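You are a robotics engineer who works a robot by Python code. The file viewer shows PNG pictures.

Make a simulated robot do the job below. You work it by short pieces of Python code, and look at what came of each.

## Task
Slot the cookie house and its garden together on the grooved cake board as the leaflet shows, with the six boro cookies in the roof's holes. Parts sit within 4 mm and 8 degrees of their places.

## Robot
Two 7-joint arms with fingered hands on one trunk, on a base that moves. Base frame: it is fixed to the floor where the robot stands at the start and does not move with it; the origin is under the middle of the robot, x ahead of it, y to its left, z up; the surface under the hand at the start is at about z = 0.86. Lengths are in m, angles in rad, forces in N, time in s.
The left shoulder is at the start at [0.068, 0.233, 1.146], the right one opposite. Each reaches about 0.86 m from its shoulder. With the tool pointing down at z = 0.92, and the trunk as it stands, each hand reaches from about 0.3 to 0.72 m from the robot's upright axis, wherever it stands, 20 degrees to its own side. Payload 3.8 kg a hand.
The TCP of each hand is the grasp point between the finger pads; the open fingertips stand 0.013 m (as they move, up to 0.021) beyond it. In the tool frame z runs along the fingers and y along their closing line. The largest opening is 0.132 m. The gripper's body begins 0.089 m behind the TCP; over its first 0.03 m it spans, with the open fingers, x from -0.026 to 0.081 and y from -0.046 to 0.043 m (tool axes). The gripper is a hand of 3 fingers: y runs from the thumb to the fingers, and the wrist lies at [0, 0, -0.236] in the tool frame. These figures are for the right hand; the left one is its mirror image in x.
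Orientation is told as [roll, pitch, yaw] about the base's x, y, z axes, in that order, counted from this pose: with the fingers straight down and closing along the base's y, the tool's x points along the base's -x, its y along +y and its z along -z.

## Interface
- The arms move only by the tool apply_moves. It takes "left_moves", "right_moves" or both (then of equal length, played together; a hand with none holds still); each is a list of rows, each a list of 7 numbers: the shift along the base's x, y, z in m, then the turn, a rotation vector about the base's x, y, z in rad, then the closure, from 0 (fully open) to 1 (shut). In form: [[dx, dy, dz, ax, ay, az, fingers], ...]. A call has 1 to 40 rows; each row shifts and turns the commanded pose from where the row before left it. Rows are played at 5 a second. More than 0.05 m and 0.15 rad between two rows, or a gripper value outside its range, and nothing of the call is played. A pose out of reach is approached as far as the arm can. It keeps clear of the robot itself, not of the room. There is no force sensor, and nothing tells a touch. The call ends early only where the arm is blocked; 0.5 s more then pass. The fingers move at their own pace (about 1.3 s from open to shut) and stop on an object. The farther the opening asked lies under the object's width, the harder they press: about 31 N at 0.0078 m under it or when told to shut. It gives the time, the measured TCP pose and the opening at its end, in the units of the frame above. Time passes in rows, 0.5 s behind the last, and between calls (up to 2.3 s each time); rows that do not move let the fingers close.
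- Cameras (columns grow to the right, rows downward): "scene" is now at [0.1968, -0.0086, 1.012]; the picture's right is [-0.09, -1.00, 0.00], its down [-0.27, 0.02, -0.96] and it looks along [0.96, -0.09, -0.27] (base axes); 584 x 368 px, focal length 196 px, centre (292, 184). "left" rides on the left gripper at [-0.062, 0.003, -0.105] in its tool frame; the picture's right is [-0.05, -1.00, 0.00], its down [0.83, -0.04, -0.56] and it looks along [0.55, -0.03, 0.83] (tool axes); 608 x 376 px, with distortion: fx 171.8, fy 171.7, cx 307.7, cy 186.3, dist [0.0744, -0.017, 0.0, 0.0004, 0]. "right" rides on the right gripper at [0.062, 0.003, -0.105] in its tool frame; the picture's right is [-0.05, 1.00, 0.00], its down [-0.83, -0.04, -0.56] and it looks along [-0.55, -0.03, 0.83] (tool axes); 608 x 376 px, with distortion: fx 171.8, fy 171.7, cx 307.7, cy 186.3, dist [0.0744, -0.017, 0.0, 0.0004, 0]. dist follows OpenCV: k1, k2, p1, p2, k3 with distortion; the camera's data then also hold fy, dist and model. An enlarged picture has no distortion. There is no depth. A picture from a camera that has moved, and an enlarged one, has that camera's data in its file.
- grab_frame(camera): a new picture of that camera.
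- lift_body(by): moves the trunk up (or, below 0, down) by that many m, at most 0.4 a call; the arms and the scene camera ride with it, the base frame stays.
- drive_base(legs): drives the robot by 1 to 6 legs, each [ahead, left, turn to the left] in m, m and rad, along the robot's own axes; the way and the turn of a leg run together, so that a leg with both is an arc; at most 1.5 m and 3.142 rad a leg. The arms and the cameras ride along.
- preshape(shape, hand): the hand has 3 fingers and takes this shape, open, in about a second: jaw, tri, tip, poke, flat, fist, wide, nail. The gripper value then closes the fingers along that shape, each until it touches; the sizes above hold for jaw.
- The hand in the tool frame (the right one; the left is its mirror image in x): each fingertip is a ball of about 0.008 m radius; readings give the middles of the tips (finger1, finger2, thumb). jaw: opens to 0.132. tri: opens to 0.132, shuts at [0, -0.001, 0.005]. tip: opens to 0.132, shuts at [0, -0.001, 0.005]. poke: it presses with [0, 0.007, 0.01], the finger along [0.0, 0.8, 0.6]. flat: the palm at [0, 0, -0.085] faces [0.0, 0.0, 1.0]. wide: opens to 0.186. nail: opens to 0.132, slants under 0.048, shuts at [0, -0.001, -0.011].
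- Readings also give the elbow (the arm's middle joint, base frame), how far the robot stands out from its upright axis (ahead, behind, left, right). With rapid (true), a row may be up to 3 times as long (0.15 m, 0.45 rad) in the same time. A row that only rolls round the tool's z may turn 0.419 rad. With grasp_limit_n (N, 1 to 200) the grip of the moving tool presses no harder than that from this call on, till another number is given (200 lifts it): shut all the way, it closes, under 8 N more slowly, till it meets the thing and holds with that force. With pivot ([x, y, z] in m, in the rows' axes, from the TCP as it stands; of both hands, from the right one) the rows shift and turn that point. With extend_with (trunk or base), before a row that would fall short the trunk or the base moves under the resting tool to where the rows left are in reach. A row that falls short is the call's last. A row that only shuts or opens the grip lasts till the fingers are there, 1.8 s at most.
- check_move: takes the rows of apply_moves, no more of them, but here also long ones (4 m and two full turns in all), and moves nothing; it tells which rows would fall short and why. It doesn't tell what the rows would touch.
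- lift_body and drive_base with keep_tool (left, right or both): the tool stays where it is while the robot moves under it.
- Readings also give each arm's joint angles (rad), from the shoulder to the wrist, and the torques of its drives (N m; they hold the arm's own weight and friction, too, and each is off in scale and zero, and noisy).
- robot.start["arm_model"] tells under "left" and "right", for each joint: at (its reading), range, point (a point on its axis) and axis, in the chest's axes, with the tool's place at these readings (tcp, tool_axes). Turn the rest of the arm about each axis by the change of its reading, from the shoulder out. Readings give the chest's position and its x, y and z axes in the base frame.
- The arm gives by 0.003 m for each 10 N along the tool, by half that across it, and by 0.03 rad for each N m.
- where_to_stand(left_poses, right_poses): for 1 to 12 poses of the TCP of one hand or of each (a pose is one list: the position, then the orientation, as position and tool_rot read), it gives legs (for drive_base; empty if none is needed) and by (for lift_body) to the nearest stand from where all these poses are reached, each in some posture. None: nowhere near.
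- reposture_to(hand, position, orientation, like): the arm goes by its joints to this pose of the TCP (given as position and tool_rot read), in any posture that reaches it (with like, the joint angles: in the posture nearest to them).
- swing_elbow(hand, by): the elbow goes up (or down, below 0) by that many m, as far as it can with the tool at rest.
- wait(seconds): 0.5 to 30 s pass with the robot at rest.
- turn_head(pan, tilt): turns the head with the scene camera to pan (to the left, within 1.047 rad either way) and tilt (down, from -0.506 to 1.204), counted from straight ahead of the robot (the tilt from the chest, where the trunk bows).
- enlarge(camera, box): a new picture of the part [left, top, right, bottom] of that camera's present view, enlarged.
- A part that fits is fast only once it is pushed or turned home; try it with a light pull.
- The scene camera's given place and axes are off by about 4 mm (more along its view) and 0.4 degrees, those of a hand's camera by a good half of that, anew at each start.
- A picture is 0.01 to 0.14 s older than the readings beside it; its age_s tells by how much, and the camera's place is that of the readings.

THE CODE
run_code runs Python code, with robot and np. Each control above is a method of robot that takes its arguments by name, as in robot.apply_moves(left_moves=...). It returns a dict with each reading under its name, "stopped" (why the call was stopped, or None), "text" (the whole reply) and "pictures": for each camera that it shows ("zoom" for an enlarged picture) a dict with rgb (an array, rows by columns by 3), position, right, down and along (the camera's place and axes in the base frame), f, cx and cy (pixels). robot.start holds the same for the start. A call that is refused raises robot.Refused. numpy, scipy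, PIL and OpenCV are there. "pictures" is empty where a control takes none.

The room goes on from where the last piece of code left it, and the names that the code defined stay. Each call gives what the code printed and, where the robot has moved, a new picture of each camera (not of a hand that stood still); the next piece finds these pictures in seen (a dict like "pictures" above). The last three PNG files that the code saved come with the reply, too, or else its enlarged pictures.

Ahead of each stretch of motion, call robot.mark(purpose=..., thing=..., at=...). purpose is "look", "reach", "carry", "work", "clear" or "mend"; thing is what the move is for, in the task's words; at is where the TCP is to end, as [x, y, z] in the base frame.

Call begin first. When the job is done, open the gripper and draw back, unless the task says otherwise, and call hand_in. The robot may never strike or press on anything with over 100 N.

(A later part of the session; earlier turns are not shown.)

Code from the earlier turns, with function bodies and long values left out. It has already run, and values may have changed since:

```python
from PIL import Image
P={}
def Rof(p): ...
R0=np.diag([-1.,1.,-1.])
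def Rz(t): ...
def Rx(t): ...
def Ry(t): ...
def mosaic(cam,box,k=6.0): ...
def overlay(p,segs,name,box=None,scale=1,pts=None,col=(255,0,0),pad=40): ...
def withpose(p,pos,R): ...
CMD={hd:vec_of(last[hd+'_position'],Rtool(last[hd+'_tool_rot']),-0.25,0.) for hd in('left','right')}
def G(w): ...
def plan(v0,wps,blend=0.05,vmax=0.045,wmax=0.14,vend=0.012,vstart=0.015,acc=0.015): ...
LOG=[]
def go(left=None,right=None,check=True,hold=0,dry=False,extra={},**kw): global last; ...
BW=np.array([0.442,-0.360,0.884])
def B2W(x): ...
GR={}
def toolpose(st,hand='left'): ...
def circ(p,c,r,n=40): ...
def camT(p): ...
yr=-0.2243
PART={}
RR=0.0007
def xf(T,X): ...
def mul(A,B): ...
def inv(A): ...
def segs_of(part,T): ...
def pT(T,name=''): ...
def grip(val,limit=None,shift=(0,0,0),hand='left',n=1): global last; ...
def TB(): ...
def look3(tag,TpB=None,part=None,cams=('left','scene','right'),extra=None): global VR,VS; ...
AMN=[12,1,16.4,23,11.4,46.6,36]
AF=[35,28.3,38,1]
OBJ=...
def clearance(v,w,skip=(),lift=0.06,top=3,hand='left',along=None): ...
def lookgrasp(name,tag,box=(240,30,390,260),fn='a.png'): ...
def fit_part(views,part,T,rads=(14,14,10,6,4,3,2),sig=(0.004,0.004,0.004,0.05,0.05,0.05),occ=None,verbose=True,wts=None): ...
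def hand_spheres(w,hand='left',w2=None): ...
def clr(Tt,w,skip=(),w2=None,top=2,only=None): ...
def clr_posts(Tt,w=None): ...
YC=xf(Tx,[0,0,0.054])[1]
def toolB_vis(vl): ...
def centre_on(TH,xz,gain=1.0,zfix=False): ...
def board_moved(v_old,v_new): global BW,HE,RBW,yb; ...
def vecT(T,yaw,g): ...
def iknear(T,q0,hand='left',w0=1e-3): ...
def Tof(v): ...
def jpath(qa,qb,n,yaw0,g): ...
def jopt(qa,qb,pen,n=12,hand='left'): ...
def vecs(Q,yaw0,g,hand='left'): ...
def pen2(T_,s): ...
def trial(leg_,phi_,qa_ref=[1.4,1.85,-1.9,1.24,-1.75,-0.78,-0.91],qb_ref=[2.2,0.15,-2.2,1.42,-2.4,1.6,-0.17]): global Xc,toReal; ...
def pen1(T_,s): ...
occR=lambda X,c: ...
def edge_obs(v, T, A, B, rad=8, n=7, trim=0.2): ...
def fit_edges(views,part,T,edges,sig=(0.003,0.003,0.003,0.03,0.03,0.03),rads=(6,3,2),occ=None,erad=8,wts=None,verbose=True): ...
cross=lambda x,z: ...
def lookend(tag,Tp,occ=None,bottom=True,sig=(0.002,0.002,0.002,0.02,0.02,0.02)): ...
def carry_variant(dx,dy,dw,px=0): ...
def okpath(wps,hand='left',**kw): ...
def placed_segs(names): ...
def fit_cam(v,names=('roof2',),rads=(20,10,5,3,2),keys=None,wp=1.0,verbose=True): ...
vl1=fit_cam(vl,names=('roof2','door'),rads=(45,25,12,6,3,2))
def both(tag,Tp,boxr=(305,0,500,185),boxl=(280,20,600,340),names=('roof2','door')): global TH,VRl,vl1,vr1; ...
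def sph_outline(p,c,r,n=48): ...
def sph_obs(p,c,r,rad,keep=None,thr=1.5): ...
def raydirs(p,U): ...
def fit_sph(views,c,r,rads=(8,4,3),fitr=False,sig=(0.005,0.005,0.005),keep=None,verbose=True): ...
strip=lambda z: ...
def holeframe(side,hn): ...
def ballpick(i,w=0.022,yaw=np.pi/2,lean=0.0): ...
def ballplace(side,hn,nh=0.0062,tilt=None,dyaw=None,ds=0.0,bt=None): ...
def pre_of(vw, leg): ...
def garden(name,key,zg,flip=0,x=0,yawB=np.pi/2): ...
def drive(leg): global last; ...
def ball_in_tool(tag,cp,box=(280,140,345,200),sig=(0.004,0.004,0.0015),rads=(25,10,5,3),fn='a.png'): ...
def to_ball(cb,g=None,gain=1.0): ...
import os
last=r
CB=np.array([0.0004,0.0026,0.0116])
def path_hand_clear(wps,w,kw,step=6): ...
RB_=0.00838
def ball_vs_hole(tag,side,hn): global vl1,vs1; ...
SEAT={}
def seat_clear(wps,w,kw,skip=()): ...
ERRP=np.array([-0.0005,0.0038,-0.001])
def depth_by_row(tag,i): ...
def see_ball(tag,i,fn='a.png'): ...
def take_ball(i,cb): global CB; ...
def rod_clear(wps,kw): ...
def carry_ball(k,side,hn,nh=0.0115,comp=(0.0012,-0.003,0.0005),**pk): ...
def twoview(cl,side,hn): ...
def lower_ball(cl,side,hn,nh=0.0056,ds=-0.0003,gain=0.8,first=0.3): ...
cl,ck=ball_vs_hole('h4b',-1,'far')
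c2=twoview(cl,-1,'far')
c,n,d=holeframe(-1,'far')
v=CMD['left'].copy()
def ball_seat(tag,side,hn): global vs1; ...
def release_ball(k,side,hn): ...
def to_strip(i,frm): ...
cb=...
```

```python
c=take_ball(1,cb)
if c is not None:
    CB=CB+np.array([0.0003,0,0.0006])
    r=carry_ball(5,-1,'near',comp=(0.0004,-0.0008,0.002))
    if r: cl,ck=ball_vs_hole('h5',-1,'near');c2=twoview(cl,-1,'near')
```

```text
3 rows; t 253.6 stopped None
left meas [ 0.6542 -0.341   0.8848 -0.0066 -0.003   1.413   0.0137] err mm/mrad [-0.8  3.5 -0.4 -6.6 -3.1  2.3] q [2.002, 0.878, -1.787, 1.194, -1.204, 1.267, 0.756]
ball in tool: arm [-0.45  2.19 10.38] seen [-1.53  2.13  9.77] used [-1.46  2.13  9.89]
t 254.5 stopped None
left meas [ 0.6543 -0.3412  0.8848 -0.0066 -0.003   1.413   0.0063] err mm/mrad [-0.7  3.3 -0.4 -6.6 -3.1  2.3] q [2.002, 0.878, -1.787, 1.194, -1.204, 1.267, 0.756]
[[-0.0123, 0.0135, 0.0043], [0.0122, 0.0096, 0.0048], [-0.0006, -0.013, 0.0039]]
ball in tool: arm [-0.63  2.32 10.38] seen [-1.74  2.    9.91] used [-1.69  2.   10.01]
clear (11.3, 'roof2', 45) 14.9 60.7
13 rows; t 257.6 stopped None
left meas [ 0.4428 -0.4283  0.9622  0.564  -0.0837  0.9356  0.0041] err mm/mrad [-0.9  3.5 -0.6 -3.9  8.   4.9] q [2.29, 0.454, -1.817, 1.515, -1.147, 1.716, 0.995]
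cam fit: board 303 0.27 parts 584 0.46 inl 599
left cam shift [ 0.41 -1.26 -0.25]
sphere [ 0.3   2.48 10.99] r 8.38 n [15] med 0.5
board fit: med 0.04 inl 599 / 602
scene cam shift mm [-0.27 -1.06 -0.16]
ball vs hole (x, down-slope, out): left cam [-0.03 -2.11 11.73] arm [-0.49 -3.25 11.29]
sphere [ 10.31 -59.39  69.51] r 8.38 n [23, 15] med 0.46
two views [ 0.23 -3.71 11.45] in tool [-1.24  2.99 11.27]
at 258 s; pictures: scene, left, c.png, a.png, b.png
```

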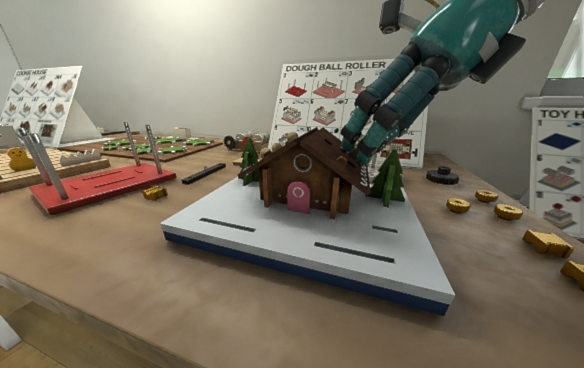

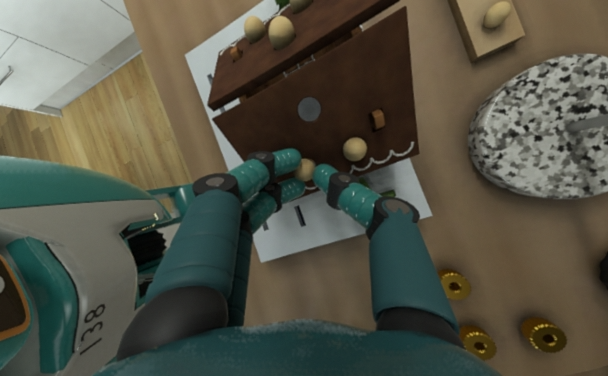

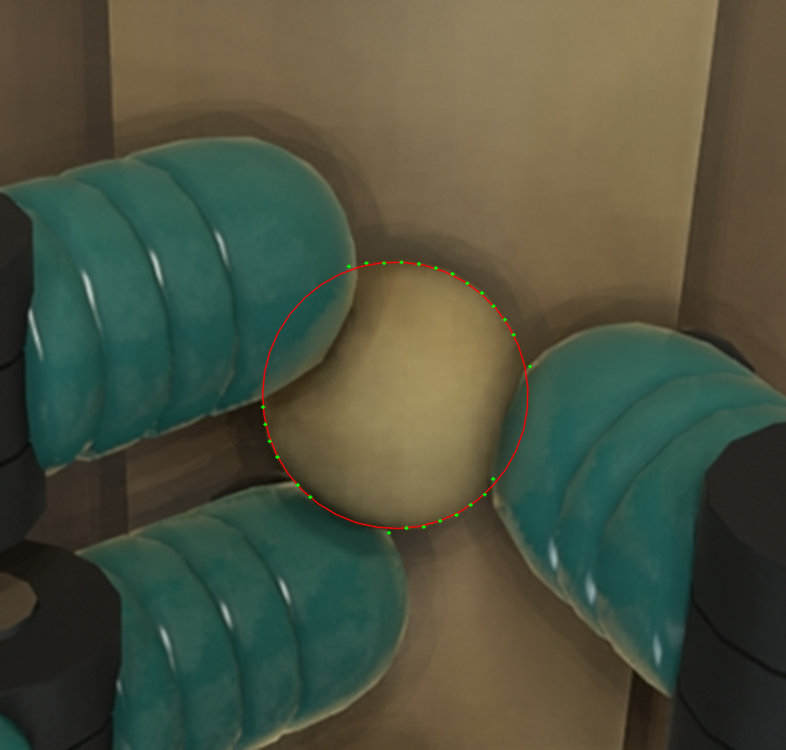

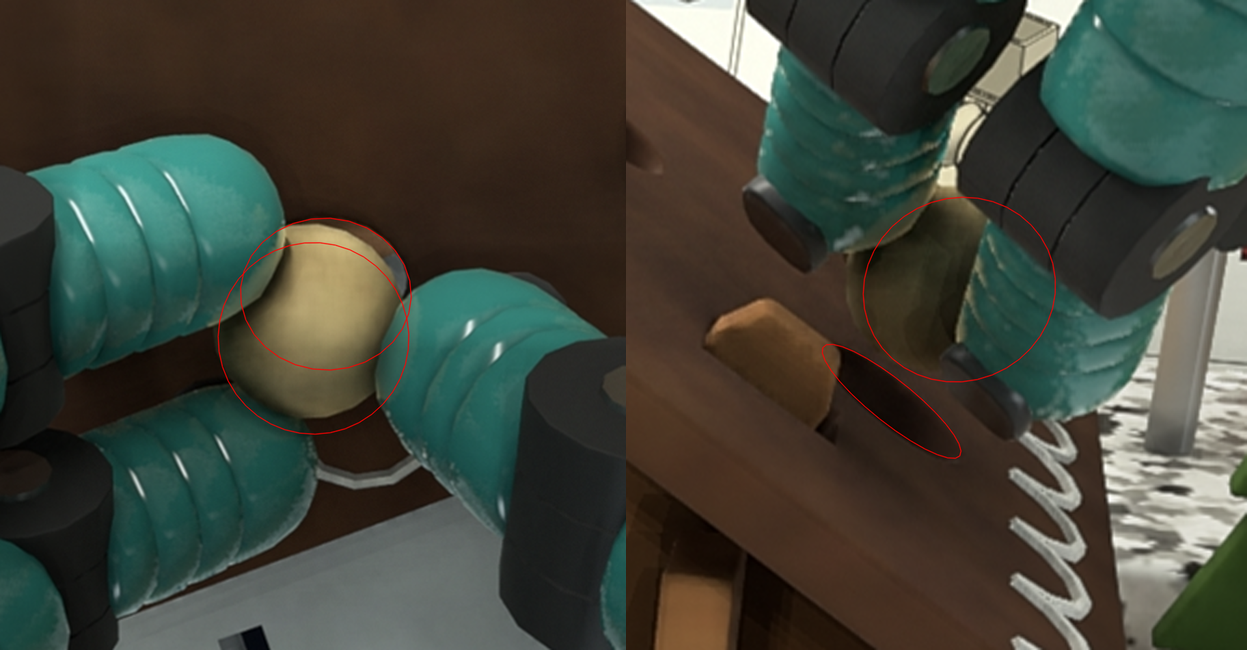

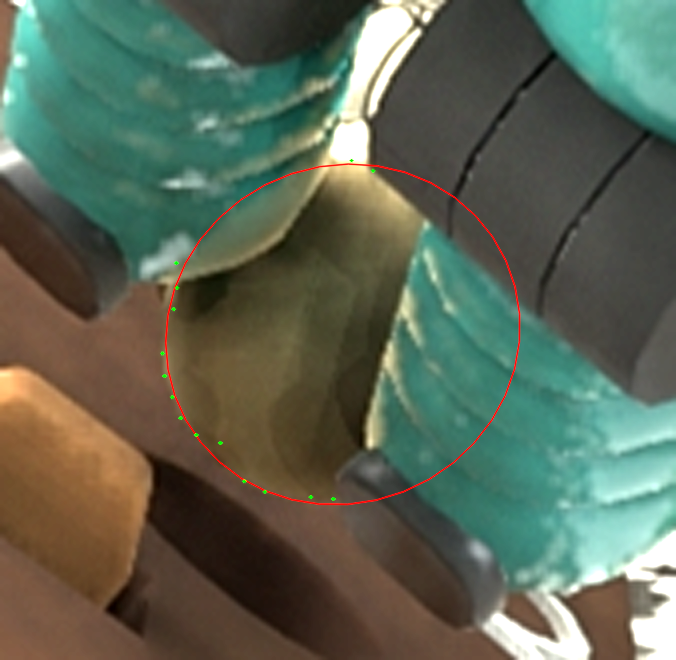

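```python
CB=np.array([-0.00124,0.003,0.0113])
lower_ball(c2,-1,'near',nh=0.0058,ds=-0.0004,gain=0.85)
cl,ck=ball_vs_hole('h5b',-1,'near');c2=twoview(cl,-1,'near')
```

```text
3 rows; t 258.4 stopped None
left meas [ 0.442  -0.4276  0.9571  0.5626 -0.0839  0.9352  0.0041] err mm/mrad [-1.6  3.5  0.6 -5.3  7.7  4.4] q [2.283, 0.452, -1.82, 1.522, -1.152, 1.707, 1.002]
cam fit: board 291 0.29 parts 490 0.36 inl 599
left cam shift [ 0.16 -1.38 -0.19]
sphere [-1.19  2.98 11.3 ] r 8.38 n [23] med 0.14
board fit: med 0.039 inl 599 / 602
scene cam shift mm [-0.18 -1.1  -0.21]
ball vs hole (x, down-slope, out): left cam [-0.86 -1.26  6.93] arm [-1.14 -2.5   6.38]
sphere [  9.19 -58.97  64.22] r 8.38 n [22, 20] med 0.41
two views [-0.9  -1.22  6.77] in tool [-1.13  2.99 11.46]
at 258 s; pictures: scene, left, a.png, b.png
```

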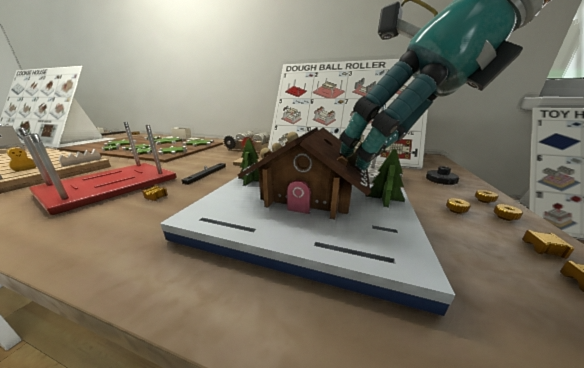

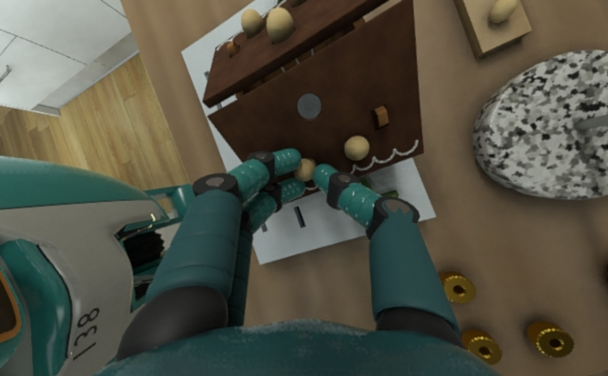

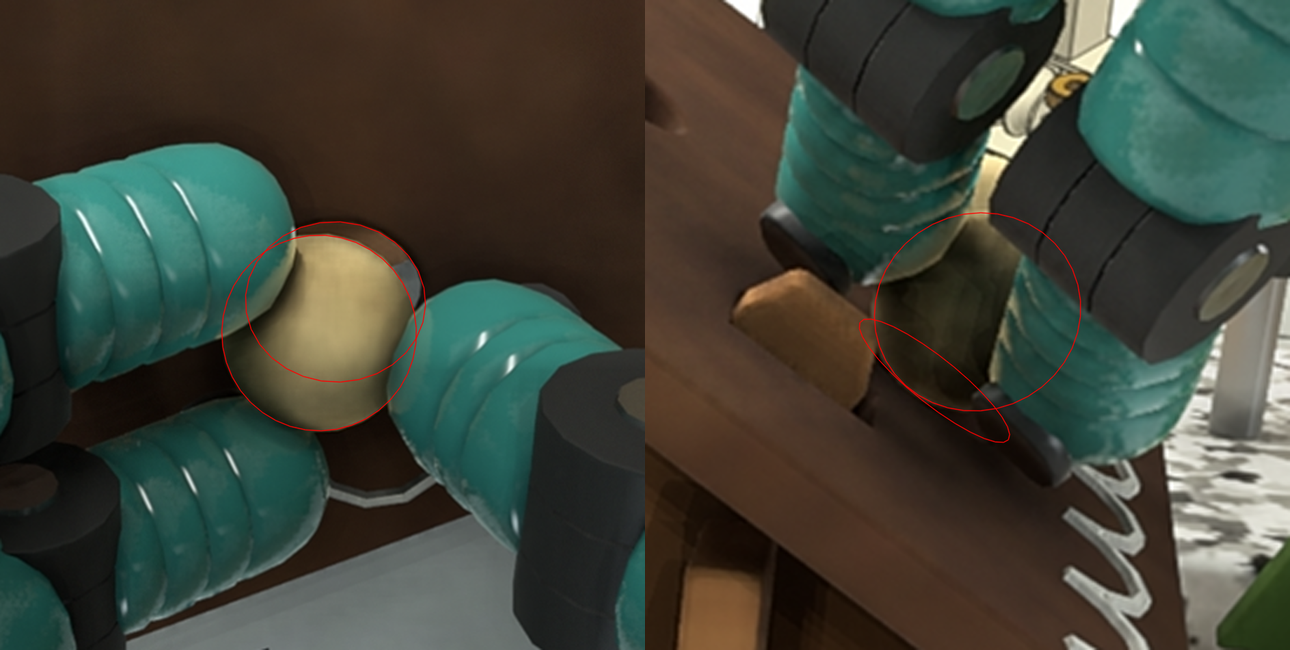

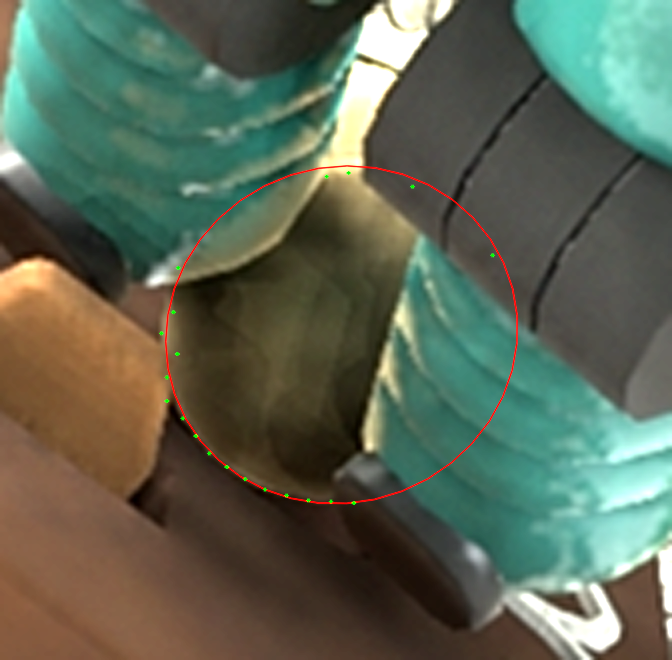

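```python
if release_ball(5,-1,'near'): cb=to_strip(0,(-1,'near'))
```

```text
t 259.4 stopped None
left meas [ 0.4421 -0.4276  0.9572  0.5626 -0.0839  0.9352  0.012 ] err mm/mrad [-1.5  3.5  0.7 -5.3  7.7  4.4] q [2.283, 0.452, -1.82, 1.522, -1.152, 1.707, 1.002]
[[-0.012, 0.0165, 0.0061], [0.0123, 0.0148, 0.006], [0.0001, -0.015, 0.0049]]
board fit: med 0.044 inl 597 / 602
scene cam shift mm [-0.18 -1.1  -0.21]
seat (x, down-slope, out) [-0.08  0.07  3.69]
clear (9.0, 'gable2', 22) 10.0 41.6
13 rows; t 262.5 stopped None
left meas [ 0.647  -0.3811  0.8933 -0.0041 -0.0004  1.411   0.0153] err mm/mrad [-2.   2.9  1.  -4.1 -0.4  0.2] q [2.025, 0.775, -1.805, 1.127, -1.168, 1.276, 0.785]
ball in tool: arm [-1.21  1.32 18.89] seen [-2.04  2.2  17.48] used [-1.9   2.19 17.76]
at 262 s; pictures: scene, left, c.png, a.png
```

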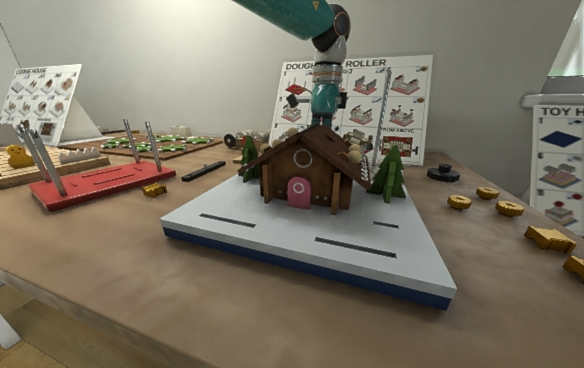

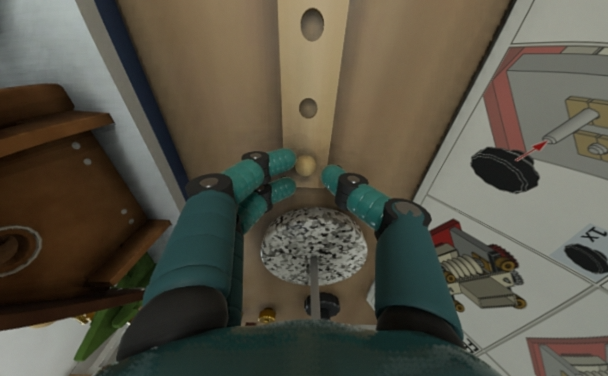

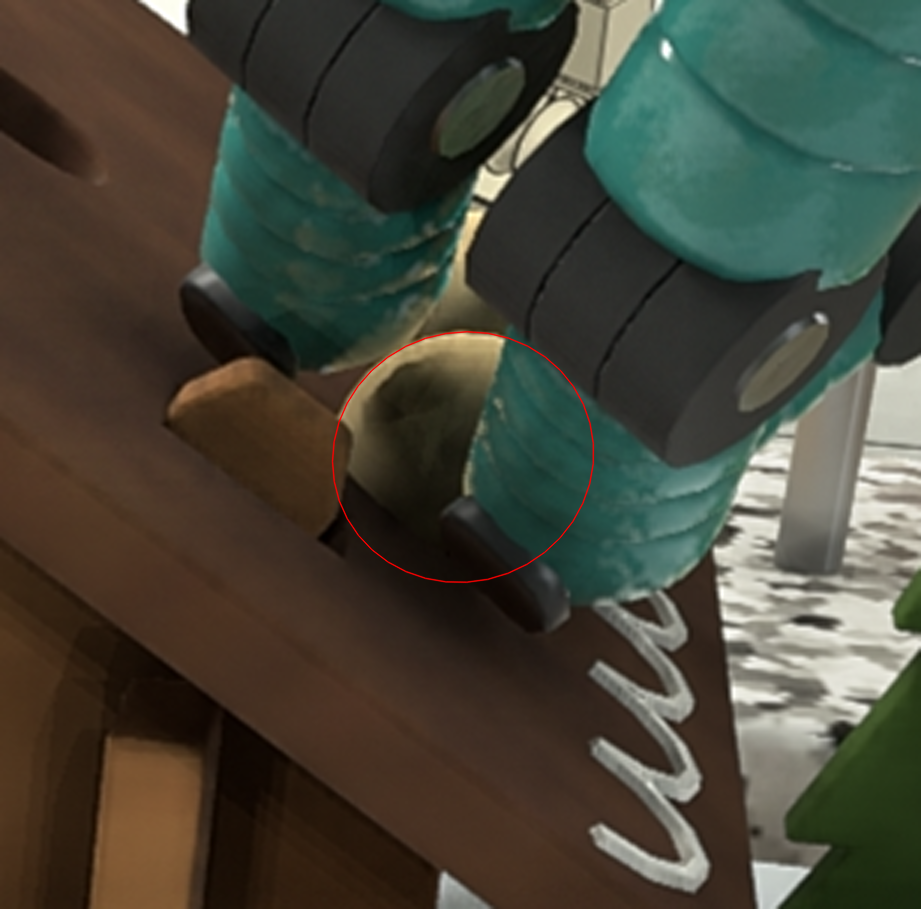

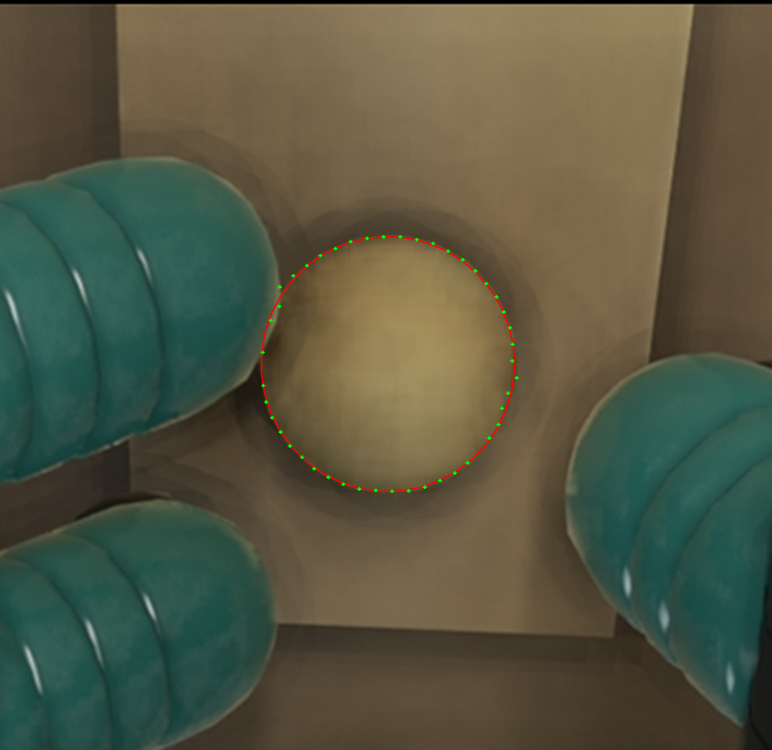

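```python
c=take_ball(0,cb+np.array([0,0,-0.0003]))
if c is not None:
    CB=np.array([c[0]+0.0004,0.0028,c[2]+0.0012])
    r=carry_ball(6,-1,'top',comp=(0.0006,-0.002,0.0015))
    if r: cl,ck=ball_vs_hole('h6',-1,'top');c2=twoview(cl,-1,'top')
```

```text
3 rows; t 263.4 stopped None
left meas [ 0.6487 -0.3786  0.886  -0.0051 -0.0002  1.411   0.0142] err mm/mrad [-1.   3.6  0.4 -5.1 -0.2  0.2] q [2.012, 0.773, -1.806, 1.124, -1.173, 1.267, 0.782]
ball in tool: arm [ 1.54  2.59 11.6 ] seen [-0.11  3.   11.04] used [-0.05  3.   11.15]
t 264.4 stopped None
left meas [ 0.6487 -0.3786  0.8863 -0.0051 -0.0002  1.411   0.0062] err mm/mrad [-1.   3.6  0.7 -5.1 -0.2  0.2] q [2.014, 0.773, -1.806, 1.124, -1.173, 1.267, 0.782]
[[-0.0117, 0.0103, 0.005], [0.0118, 0.0114, 0.005], [0.0003, -0.0116, 0.0037]]
ball in tool: arm [ 1.54  2.59 11.9 ] seen [ 0.13  2.37 10.66] used [ 0.27  2.37 10.91]
clear (15.1, 'roof2', 45) 17.0 47.6
12 rows; t 267.3 stopped None
left meas [ 0.4684 -0.4005  0.9833  0.5615 -0.0921  1.4097  0.0067] err mm/mrad [-0.1  3.9 -1.1 -6.4 -0.5 -1. ] q [2.423, 0.55, -1.911, 1.564, -1.091, 1.684, 1.381]
cam fit: board 381 0.11 parts 275 0.35 inl 574
left cam shift [-0.59 -1.84  1.54]
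sphere [ 1.2   2.3  12.35] r 8.38 n [22] med 0.53
board fit: med 0.048 inl 595 / 602
scene cam shift mm [-0.17 -1.11 -0.15]
ball vs hole (x, down-slope, out): left cam [ 0.25 -0.05 13.14] arm [ 0.79 -0.92 10.77]
sphere [ 29.98 -31.27  90.14] r 8.38 n [21, 19] med 0.35
two views [ 0.2  -0.36 13.73] in tool [ 0.89  2.35 11.75]
at 267 s; pictures: scene, left, c.png, a.png, b.png
```

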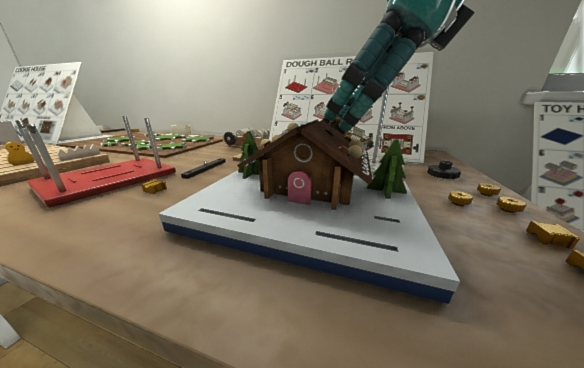

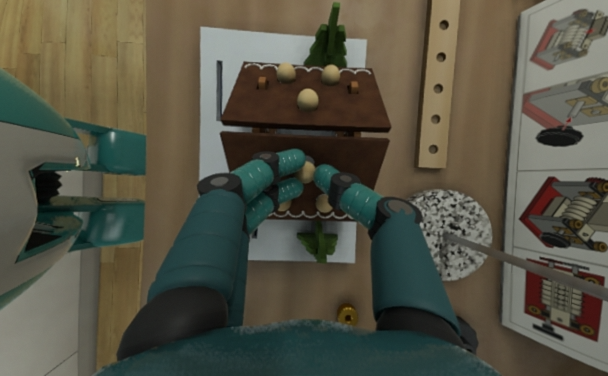

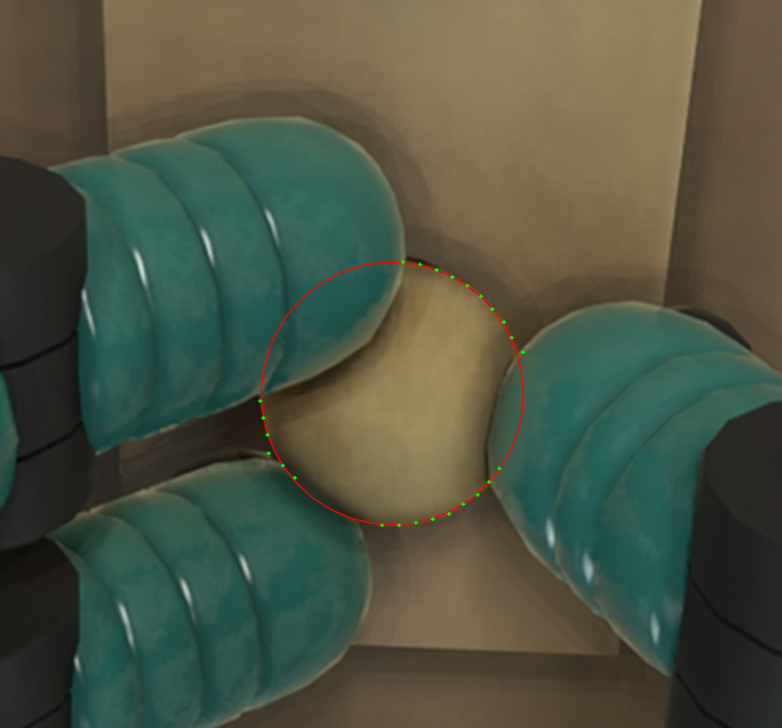

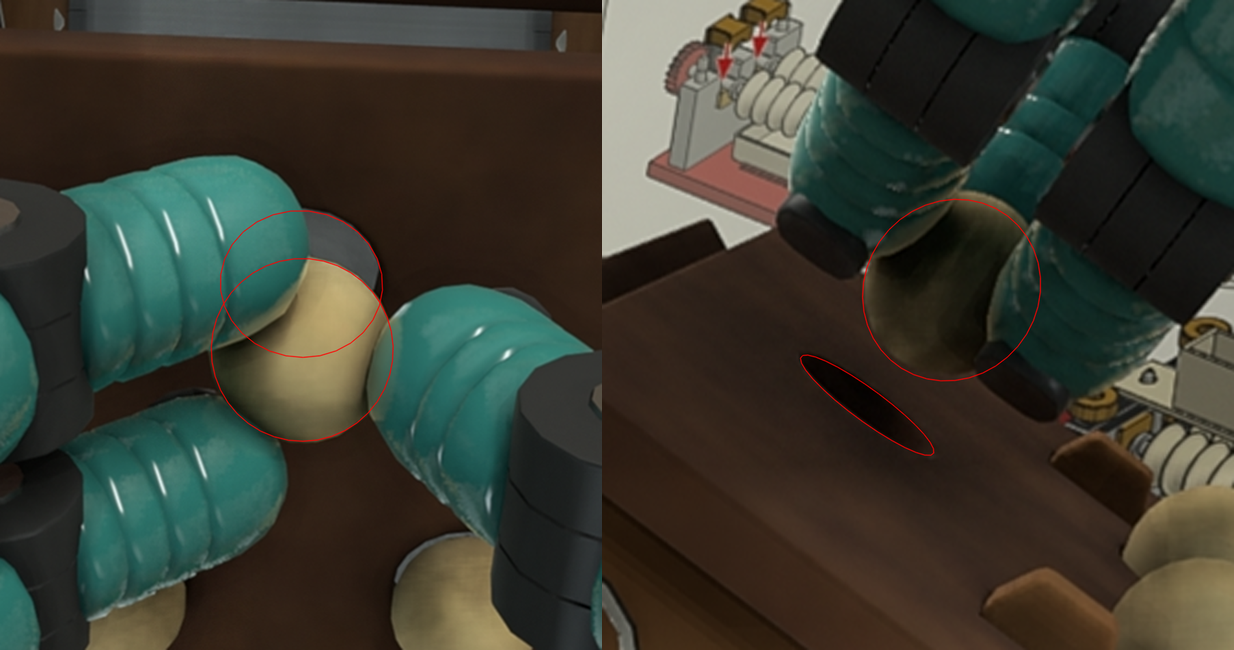

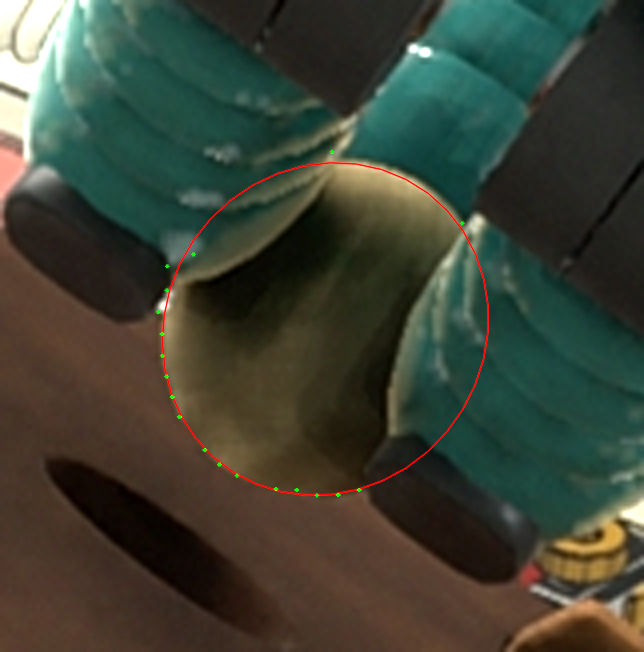

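```python
CB=np.array([0.0009,0.00235,0.01175])
lower_ball(c2,-1,'top',nh=0.0056,ds=-0.0002,gain=0.6)
cl,ck=ball_vs_hole('h6b',-1,'top');c2=twoview(cl,-1,'top')
```

```text
4 rows; t 268.5 stopped None
left meas [ 0.4683 -0.3971  0.9765  0.5593 -0.0934  1.4084  0.0068] err mm/mrad [-0.8  3.  -1.  -8.7 -1.8 -2.3] q [2.433, 0.553, -1.941, 1.587, -1.086, 1.653, 1.382]
cam fit: board 388 0.1 parts 290 0.47 inl 566
left cam shift [-0.59 -1.01  0.31]
sphere [ 0.91  2.39 11.75] r 8.38 n [19] med 0.29
board fit: med 0.045 inl 600 / 604
scene cam shift mm [-0.27 -1.11 -0.18]
ball vs hole (x, down-slope, out): left cam [-0.59  0.4   4.66] arm [ 0.09 -0.33  3.83]
sphere [ 29.15 -27.06  83.1 ] r 8.38 n [21, 15] med 0.3
two views [-0.63 -0.09  5.53] in tool [ 0.42  2.43 10.87]
at 269 s; pictures: scene, left, a.png, b.png
```

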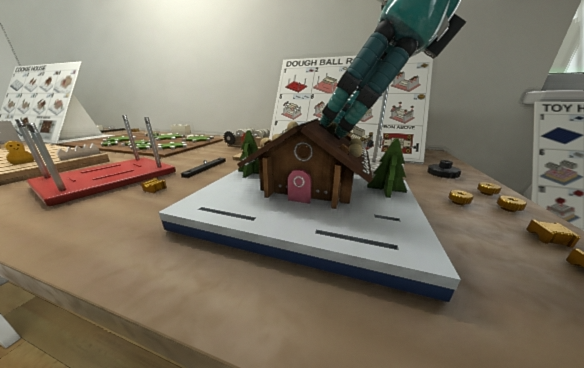

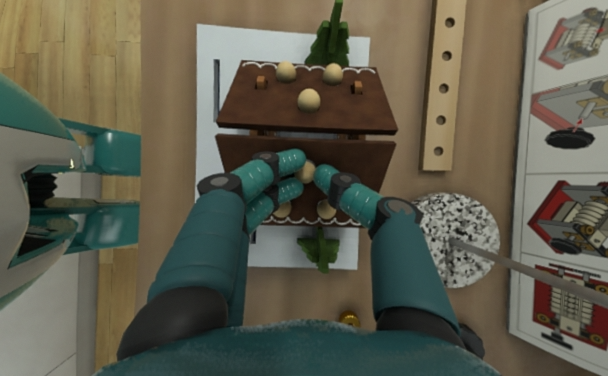

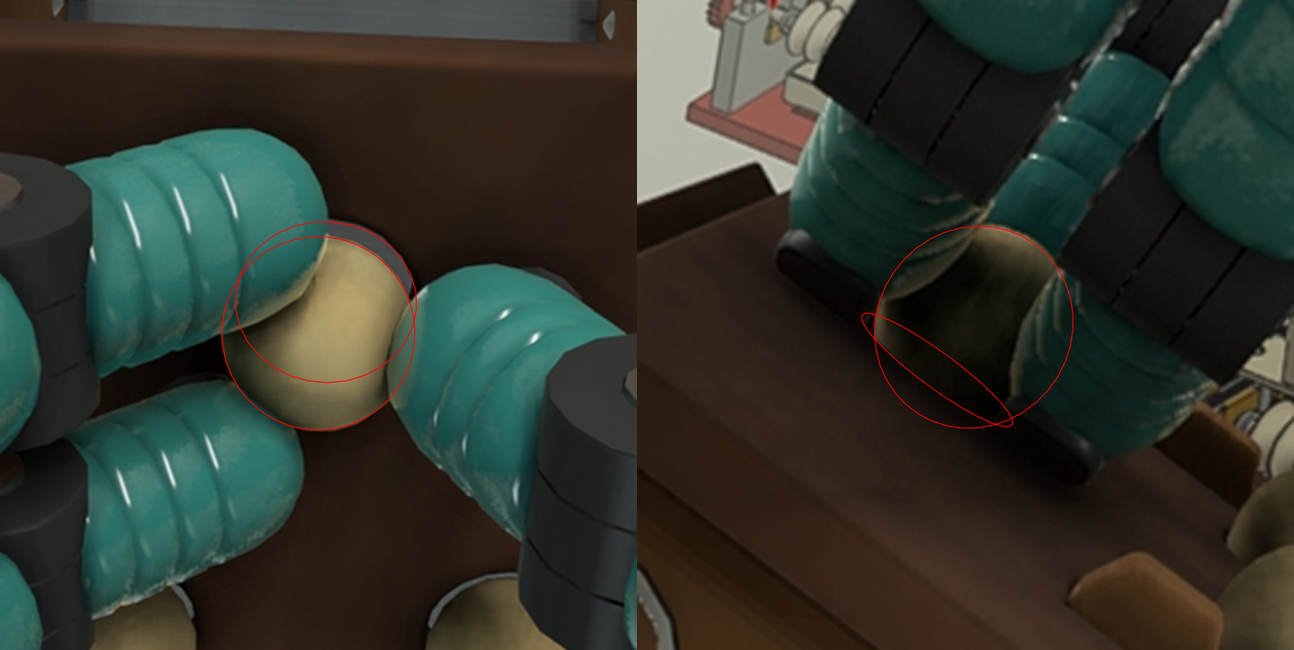

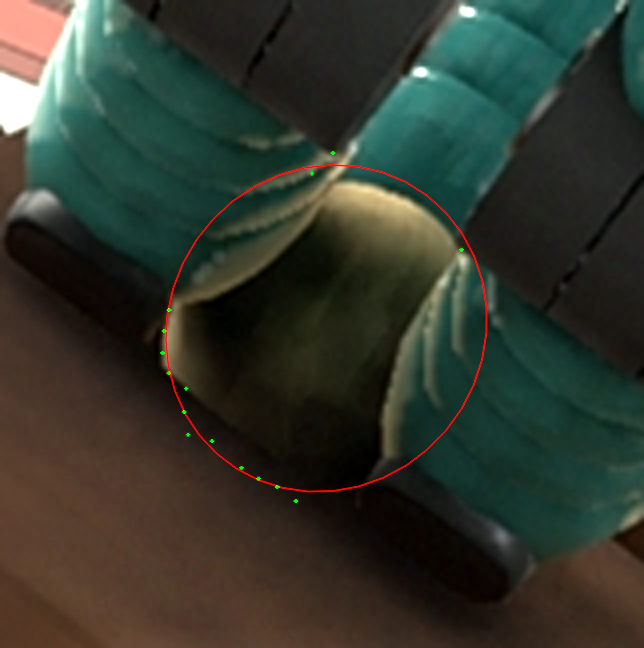

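```python
print(release_ball(6,-1,'top'))
print(AMN,AF);print({k:GR[k] for k in('man','fenceL','fenceR')})
for n in('man','fence1','fence2'): pT(OBJ[n][1],n)
print(RR)
```

```text
t 269.6 stopped None
left meas [ 0.4684 -0.397   0.9763  0.5594 -0.0924  1.4087  0.0136] err mm/mrad [-0.7  3.1 -1.2 -8.5 -0.7 -2. ] q [2.433, 0.555, -1.941, 1.587, -1.086, 1.653, 1.382]
[[-0.0123, 0.0123, 0.0044], [0.0127, 0.0142, 0.005], [-0.0012, -0.0152, 0.0043]]
board fit: med 0.047 inl 599 / 604
scene cam shift mm [-0.2  -1.06 -0.24]
seat (x, down-slope, out) [-0.15 -0.82  5.09]
True
[12, 1, 16.4, 23, 11.4, 46.6, 36] [35, 28.3, 38, 1]
{'man': array([-0.0334, -0.0267, -0.1128, -0.0872]), 'fenceL': array([-0.0813, -0.0747,  0.0323,  0.1037]), 'fenceR': array([-0.0813, -0.0747, -0.1037, -0.0323])}
man pos mm [496.25 218.36 867.  ] rpy mrad [   0.     0.  -224.3]
fence1 pos mm [415.92 196.68 867.  ] rpy mrad [   0.     0.  -224.3]
fence2 pos mm [558.75 164.1  867.  ] rpy mrad [   0.     0.  -224.3]
0.0007
at 270 s; pictures: scene, left, c.png
```

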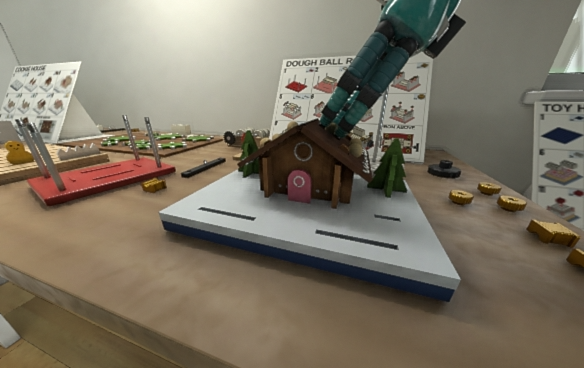

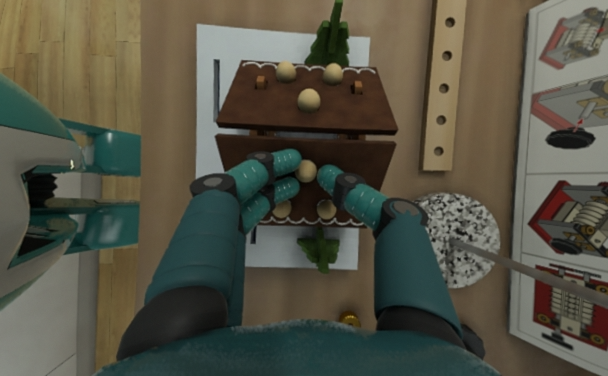

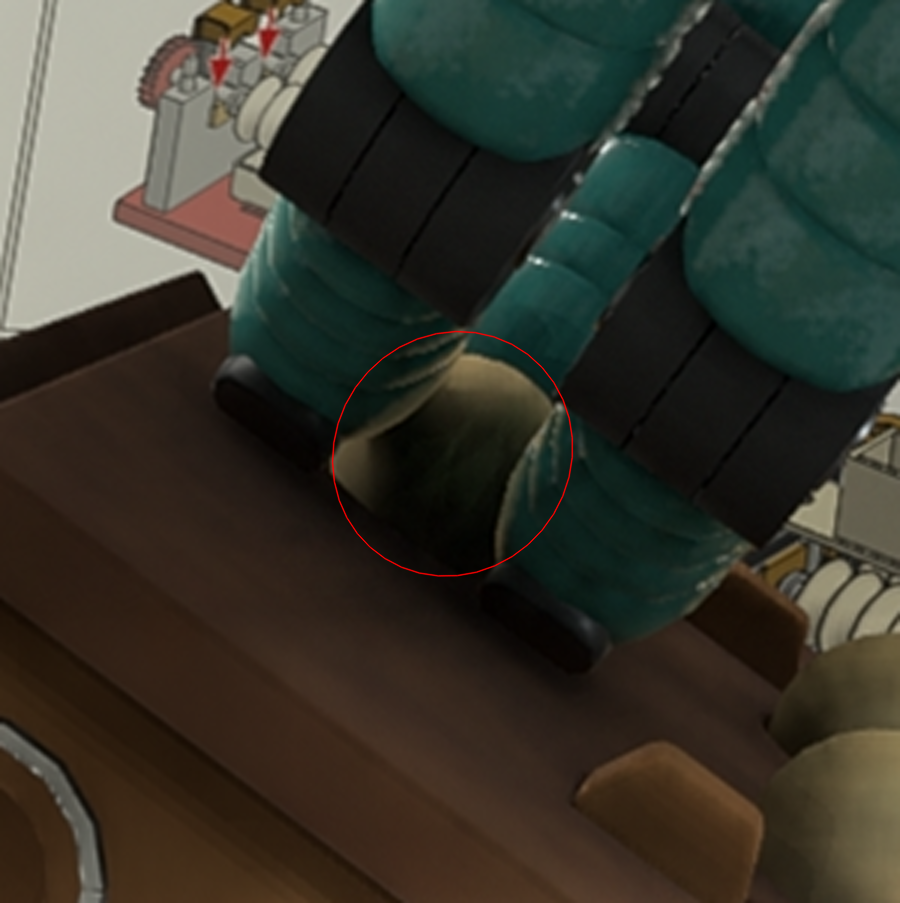

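```python
c,n,d=holeframe(-1,'top');SEAT[(-1,'top')]=c+n*0.0039
def gcen(key): b=GR[key];return np.array([(b[0]+b[1])/2,(b[2]+b[3])/2,-0.01])
def THgen(x,z,flip,pitch,tilt=0.065):
    R=Ry(-pitch)@Rz(np.pi*flip)@Rx(tilt)@R0;p=np.array([x/1000,0,z/1000])-R@[0,YC,0.0045];return inv((p,R))
def nail_z(Tt,w):
    S=hand_spheres(w);X=xf(Tt,S[:,:3]);return round(float((X[:,2]-S[:,3]).min()-BW[2])*1000,1)
def ballclr(Tt,w):
    S=hand_spheres(w);X=xf(Tt,S[:,:3]);return round(min(float((np.linalg.norm(X-B2W(c_),axis=1)-S[:,3]-RB_).min()) for c_ in SEAT.values())*1000,1)
for key,sg in(('fenceL',1),('fenceR',-1)):
  for yawB in(np.pi/2,-np.pi/2):
    for off,z,pitch in((0,27,0),(14,28,0),(18,26,0),(14,28,0.2),(18,27,0.2),(14,29,0.35)):
        s_=sg*np.sign(yawB);THg=THgen(s_*off,z,0,-s_*pitch);Tt=mul(mul(TB(),(gcen(key),Rz(yawB))),inv(THg))
        print(key,'thumb->house' if yawB>0 else 'fingers->house',off,z,pitch,'wrist y %.0f'%((inv(TB())[1]@(Tt[1][:,2]*-236))[1]),clr(Tt,0.002,top=1),clr(Tt,0.013,top=1),'nail',nail_z(Tt,0.013),'balls',ballclr(Tt,0.013))
```

```text
fenceL thumb->house 0 27 0 wrist y -0 [(-3.9, 'roof1', 58)] [(-5.9, 'roof1', 57)] nail 5.7 balls 23.3
fenceL thumb->house 14 28 0 wrist y -0 [(2.4, 'roof1', 57)] [(-0.1, 'roof1', 56)] nail 6.7 balls 28.7
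fenceL thumb->house 18 26 0 wrist y -0 [(3.3, 'roof1', 57)] [(1.6, 'roof1', 56)] nail 4.7 balls 30.9
fenceL thumb->house 14 28 0.2 wrist y 47 [(5.7, 'roof1', 57)] [(3.4, 'roof1', 56)] nail 4.6 balls 33.6
fenceL thumb->house 18 27 0.2 wrist y 47 [(8.3, 'roof1', 57)] [(6.5, 'roof1', 56)] nail 3.6 balls 36.2
fenceL thumb->house 14 29 0.35 wrist y 81 [(9.1, 'roof1', 56)] [(6.9, 'roof1', 56)] nail 3.8 balls 37.7
fenceL fingers->house 0 27 0 wrist y -0 [(-0.2, 'roof1', 13)] [(-3.6, 'roof1', 12)] nail 5.7 balls 30.0
fenceL fingers->house 14 28 0 wrist y -0 [(3.1, 'roof1', 11)] [(-0.3, 'roof1', 10)] nail 6.7 balls 31.5
fenceL fingers->house 18 26 0 wrist y -0 [(3.3, 'roof1', 11)] [(-0.2, 'roof1', 10)] nail 4.7 balls 32.5
fenceL fingers->house 14 28 0.2 wrist y 47 [(5.2, 'roof1', 10)] [(1.5, 'roof1', 9)] nail 4.6 balls 35.0
fenceL fingers->house 18 27 0.2 wrist y 47 [(5.8, 'roof1', 10)] [(1.8, 'roof1', 9)] nail 3.6 balls 36.6
fenceL fingers->house 14 29 0.35 wrist y 81 [(6.7, 'roof1', 9)] [(2.7, 'roof1', 9)] nail 3.8 balls 38.5
fenceR thumb->house 0 27 0 wrist y -0 [(-4.1, 'roof2', 58)] [(-6.1, 'roof2', 58)] nail 5.7 balls 23.5
fenceR thumb->house 14 28 0 wrist y -0 [(2.1, 'roof2', 57)] [(-0.3, 'roof2', 56)] nail 6.7 balls 28.7
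fenceR thumb->house 18 26 0 wrist y -0 [(2.7, 'roof2', 57)] [(0.5, 'roof2', 57)] nail 4.7 balls 30.8
fenceR thumb->house 14 28 0.2 wrist y -47 [(4.8, 'roof2', 57)] [(2.6, 'roof2', 56)] nail 4.7 balls 33.5
fenceR thumb->house 18 27 0.2 wrist y -47 [(7.2, 'roof2', 57)] [(5.4, 'roof2', 56)] nail 3.7 balls 36.0
fenceR thumb->house 14 29 0.35 wrist y -81 [(8.1, 'roof2', 57)] [(5.8, 'roof2', 56)] nail 3.8 balls 37.5
fenceR fingers->house 0 27 0 wrist y -0 [(-0.6, 'roof2', 36)] [(-3.5, 'roof2', 35)] nail 5.7 balls 30.3
fenceR fingers->house 14 28 0 wrist y -0 [(3.2, 'roof2', 34)] [(-0.2, 'roof2', 34)] nail 6.7 balls 31.7
fenceR fingers->house 18 26 0 wrist y -0 [(3.4, 'roof2', 34)] [(0.1, 'roof2', 34)] nail 4.7 balls 32.6
fenceR fingers->house 14 28 0.2 wrist y -47 [(5.5, 'roof2', 33)] [(1.7, 'roof2', 33)] nail 4.6 balls 35.0
fenceR fingers->house 18 27 0.2 wrist y -47 [(6.0, 'roof2', 33)] [(2.3, 'roof2', 32)] nail 3.6 balls 36.6
fenceR fingers->house 14 29 0.35 wrist y -81 [(7.1, 'roof2', 33)] [(2.9, 'roof2', 32)] nail 3.8 balls 38.5
at 270 s; pictures: none, as the robot has not moved
```

```python
THf=THgen(17,27,0,-0.26)
Tt=mul(mul(TB(),(gcen('fenceL'),Rz(np.pi/2))),inv(THf));print(clr(Tt,0.013,top=2),nail_z(Tt,0.013))
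g=vecT(mul(OBJ['fence1'][1],inv(THf)),yr,G(0.020));print(g.round(3),clearance(g,0.02,skip=('fence1',)),clr_posts(Tof(g)))
gp=g.copy();gp[:3]+=[0.0008,-0.002,0.004]
c,n,d=holeframe(-1,'top');w0=CMD['left'].copy();w0[:3]+=RBW@n*0.028;w0[6]=G(0.017)
w1=w0.copy();w1[2]=1.025;w1[:2]+=[0,0.02]
w4=gp.copy();w4[2]=0.985
w2=w1+(w4-w1)*0.3;w2[2]=1.035;w3=w1+(w4-w1)*0.8;w3[2]=1.025
wps=[w0,w1,w2,w3,w4,gp];kw=dict(blend=[0.012,0.03,0.04,0.04,0.035],vend=0.006,vstart=0.005,acc=0.012)
D,T_=plan(CMD['left'],wps,**kw);print(min(clr_posts(Tof(d_)) for d_ in D[::8]),seat_clear(wps,0.017,kw,skip=((-1,'top'),)),seat_clear(wps[1:],0.017,dict(blend=0.03)),min(x[0] for x in [clr(Tof(d_),0.017,top=1,skip=('fence1',)) for d_ in D[8::6]] if x))
robot.mark(purpose='reach',thing='fence (left)',at=g[:3].tolist())
r=go(left=wps,**kw)
if r: T1=lookgrasp('fence1','gF1',box=(250,70,370,250))
```

```text
[(7.1, 'roof1', 56), (31.3, 'gable2', 59)] 2.9
[ 0.434  0.193  0.898  0.122  0.239 -0.233  0.848] [(17.1, 'man'), (66.4, 'fence2')] 26.6
21.1 11.5 2.9 (9.7, 'roof2', 45)
20 rows; t 274.1 stopped None
left meas [ 0.4329  0.1946  0.9027  0.1231  0.2477 -0.2298  0.0203] err mm/mrad [-1.5  4.   0.3  1.2  9.2  3. ] q [2.002, 2.122, -2.012, 1.588, -1.417, 1.52, -1.735]
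part fit n [102] med [np.float64(0.17)] sd [2.51 0.05 1.56 2.71 3.02 1.96]
pred pos mm [ 6.93 -4.22 38.75] rpy mrad [3075.1  268.6 3127.1]
seen pos mm [ 8.28 -4.3  40.42] rpy mrad [3064.4  268.7 3126.7]
at 274 s; pictures: scene, left, a.png
```

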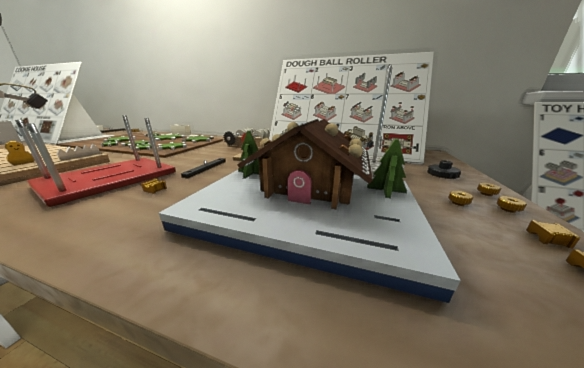

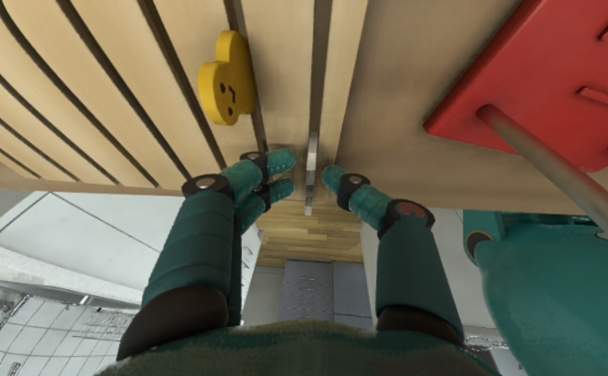

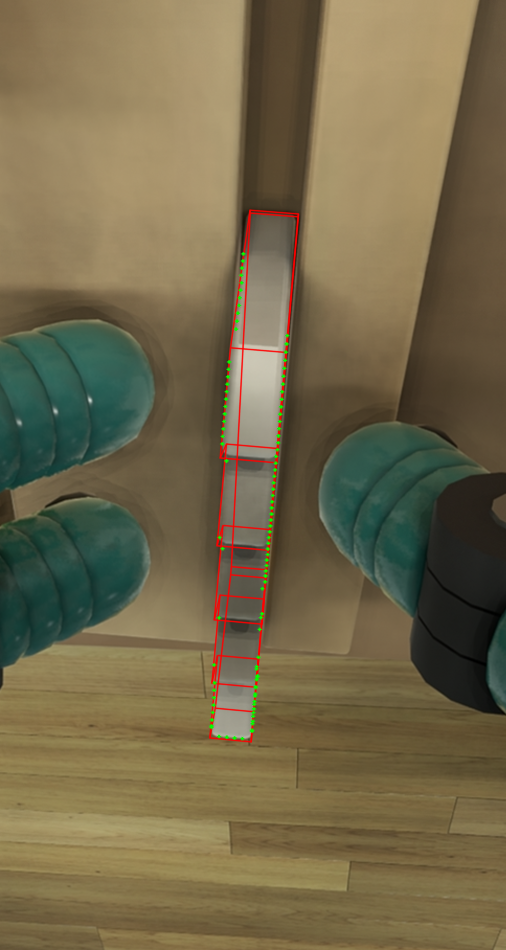

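```python
L_,h0,h1=AF[0]/1000,AF[1]/1000,AF[2]/1000
fed=[(0,*cross(L_-0.0002,h0)),(0,*cross(0.8*L_,h1-0.0004)),(0,*cross(0.4*L_,h1-0.0004)),(0,*cross(L_,0.001))]
v=camT(P['gF1']);T2=fit_edges([v],PART['fence'],T1,fed,sig=(0.002,0.002,0.002,0.01,0.004,0.01),rads=(4,3,2),erad=6);pT(T2,'fence');pT(mul(toolpose(last),T2),'world');print(xf(T2,[[0.017,0,0.027]])*1000)
overlay(v,segs_of(PART['fence'],T2),'a.png',box='auto',pad=60,scale=1.6)
```

```text
n [108] edges [(np.float64(3.5), np.float32(1.8)), (np.float64(-0.2), np.float32(39.1)), (np.float64(-0.5), np.float32(39.6)), (np.float64(-0.3), np.float32(23.4))] sd [0.29 0.04 0.25 1.78 3.11 1.08]
fence pos mm [ 8.7  -4.32 40.9 ] rpy mrad [3063.9  263.  3127.1]
world pos mm [413.7  197.21 865.4 ] rpy mrad [ -11.1    5.7 -223.9]
[[-0.6897 -2.092  10.4852]]
at 274 s; pictures: a.png
```

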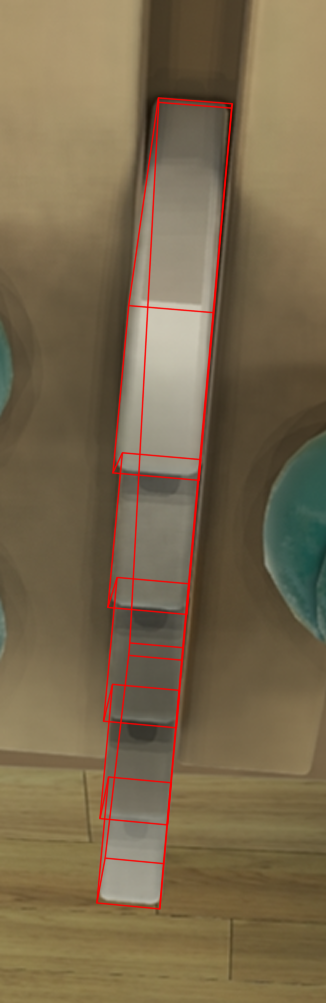

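```python
v=centre_on(T2,(17,28),gain=0.95,zfix=True);v[6]=G(0.013);print(v-CMD['left'])
go(left=[v],vstart=0.003,vend=0.002,vmax=0.004,acc=0.002)
def lookfence(tag,Tp,sig=(0.0015,0.0015,0.001,0.02,0.005,0.02),box=(275,100,355,235),sgn=1):
    P[tag]=mosaic('left',list(box));v=camT(P[tag])
    ed=[(0,*cross(0.8*L_,h1-0.0004)),(0,*cross(0.4*L_,h1-0.0004)),(0,*cross(0,h1-0.0004)),(0,*cross(L_,0.001))]
    T=fit_edges([v],PART['fence'],Tp,ed,sig=sig,rads=(10,5,3,2),erad=12);pT(T,'in tool')
    overlay(v,segs_of(PART['fence'],T),'a.png',box='auto',pad=120,scale=1.3,pts=fit_part.OB[0][2]);return T
Tp=mul(inv(Tof(CMD['left'])),mul(Tof(LOG[-2][0]['left']),T2))
T3=lookfence('gF1b',Tp);pp=xf(T3,[[0.017,0,0.028]])[0];print(pp*1000)
```

```text
[-0.0011 -0.0011 -0.0048  0.      0.      0.      0.053 ]
2 rows; t 274.9 stopped None
left meas [ 0.431   0.1939  0.8982  0.1226  0.2457 -0.2297  0.0165] err mm/mrad [-2.3  4.4  0.7  0.8  7.2  3.1] q [1.995, 2.121, -2.023, 1.593, -1.415, 1.503, -1.731]
n [123] edges [(np.float64(0.1), np.float32(42.6)), (np.float64(-0.3), np.float32(39.1)), (np.float64(-0.1), np.float32(28.9)), (np.float64(0.2), np.float32(24.5))] sd [0.24 0.05 0.19 1.84 2.68 1.17]
in tool pos mm [ 9.37 -3.55 36.11] rpy mrad [3065.9  262.2 3128.1]
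[ 0.214  -1.3103  4.738 ]
at 275 s; pictures: scene, left, a.png
```

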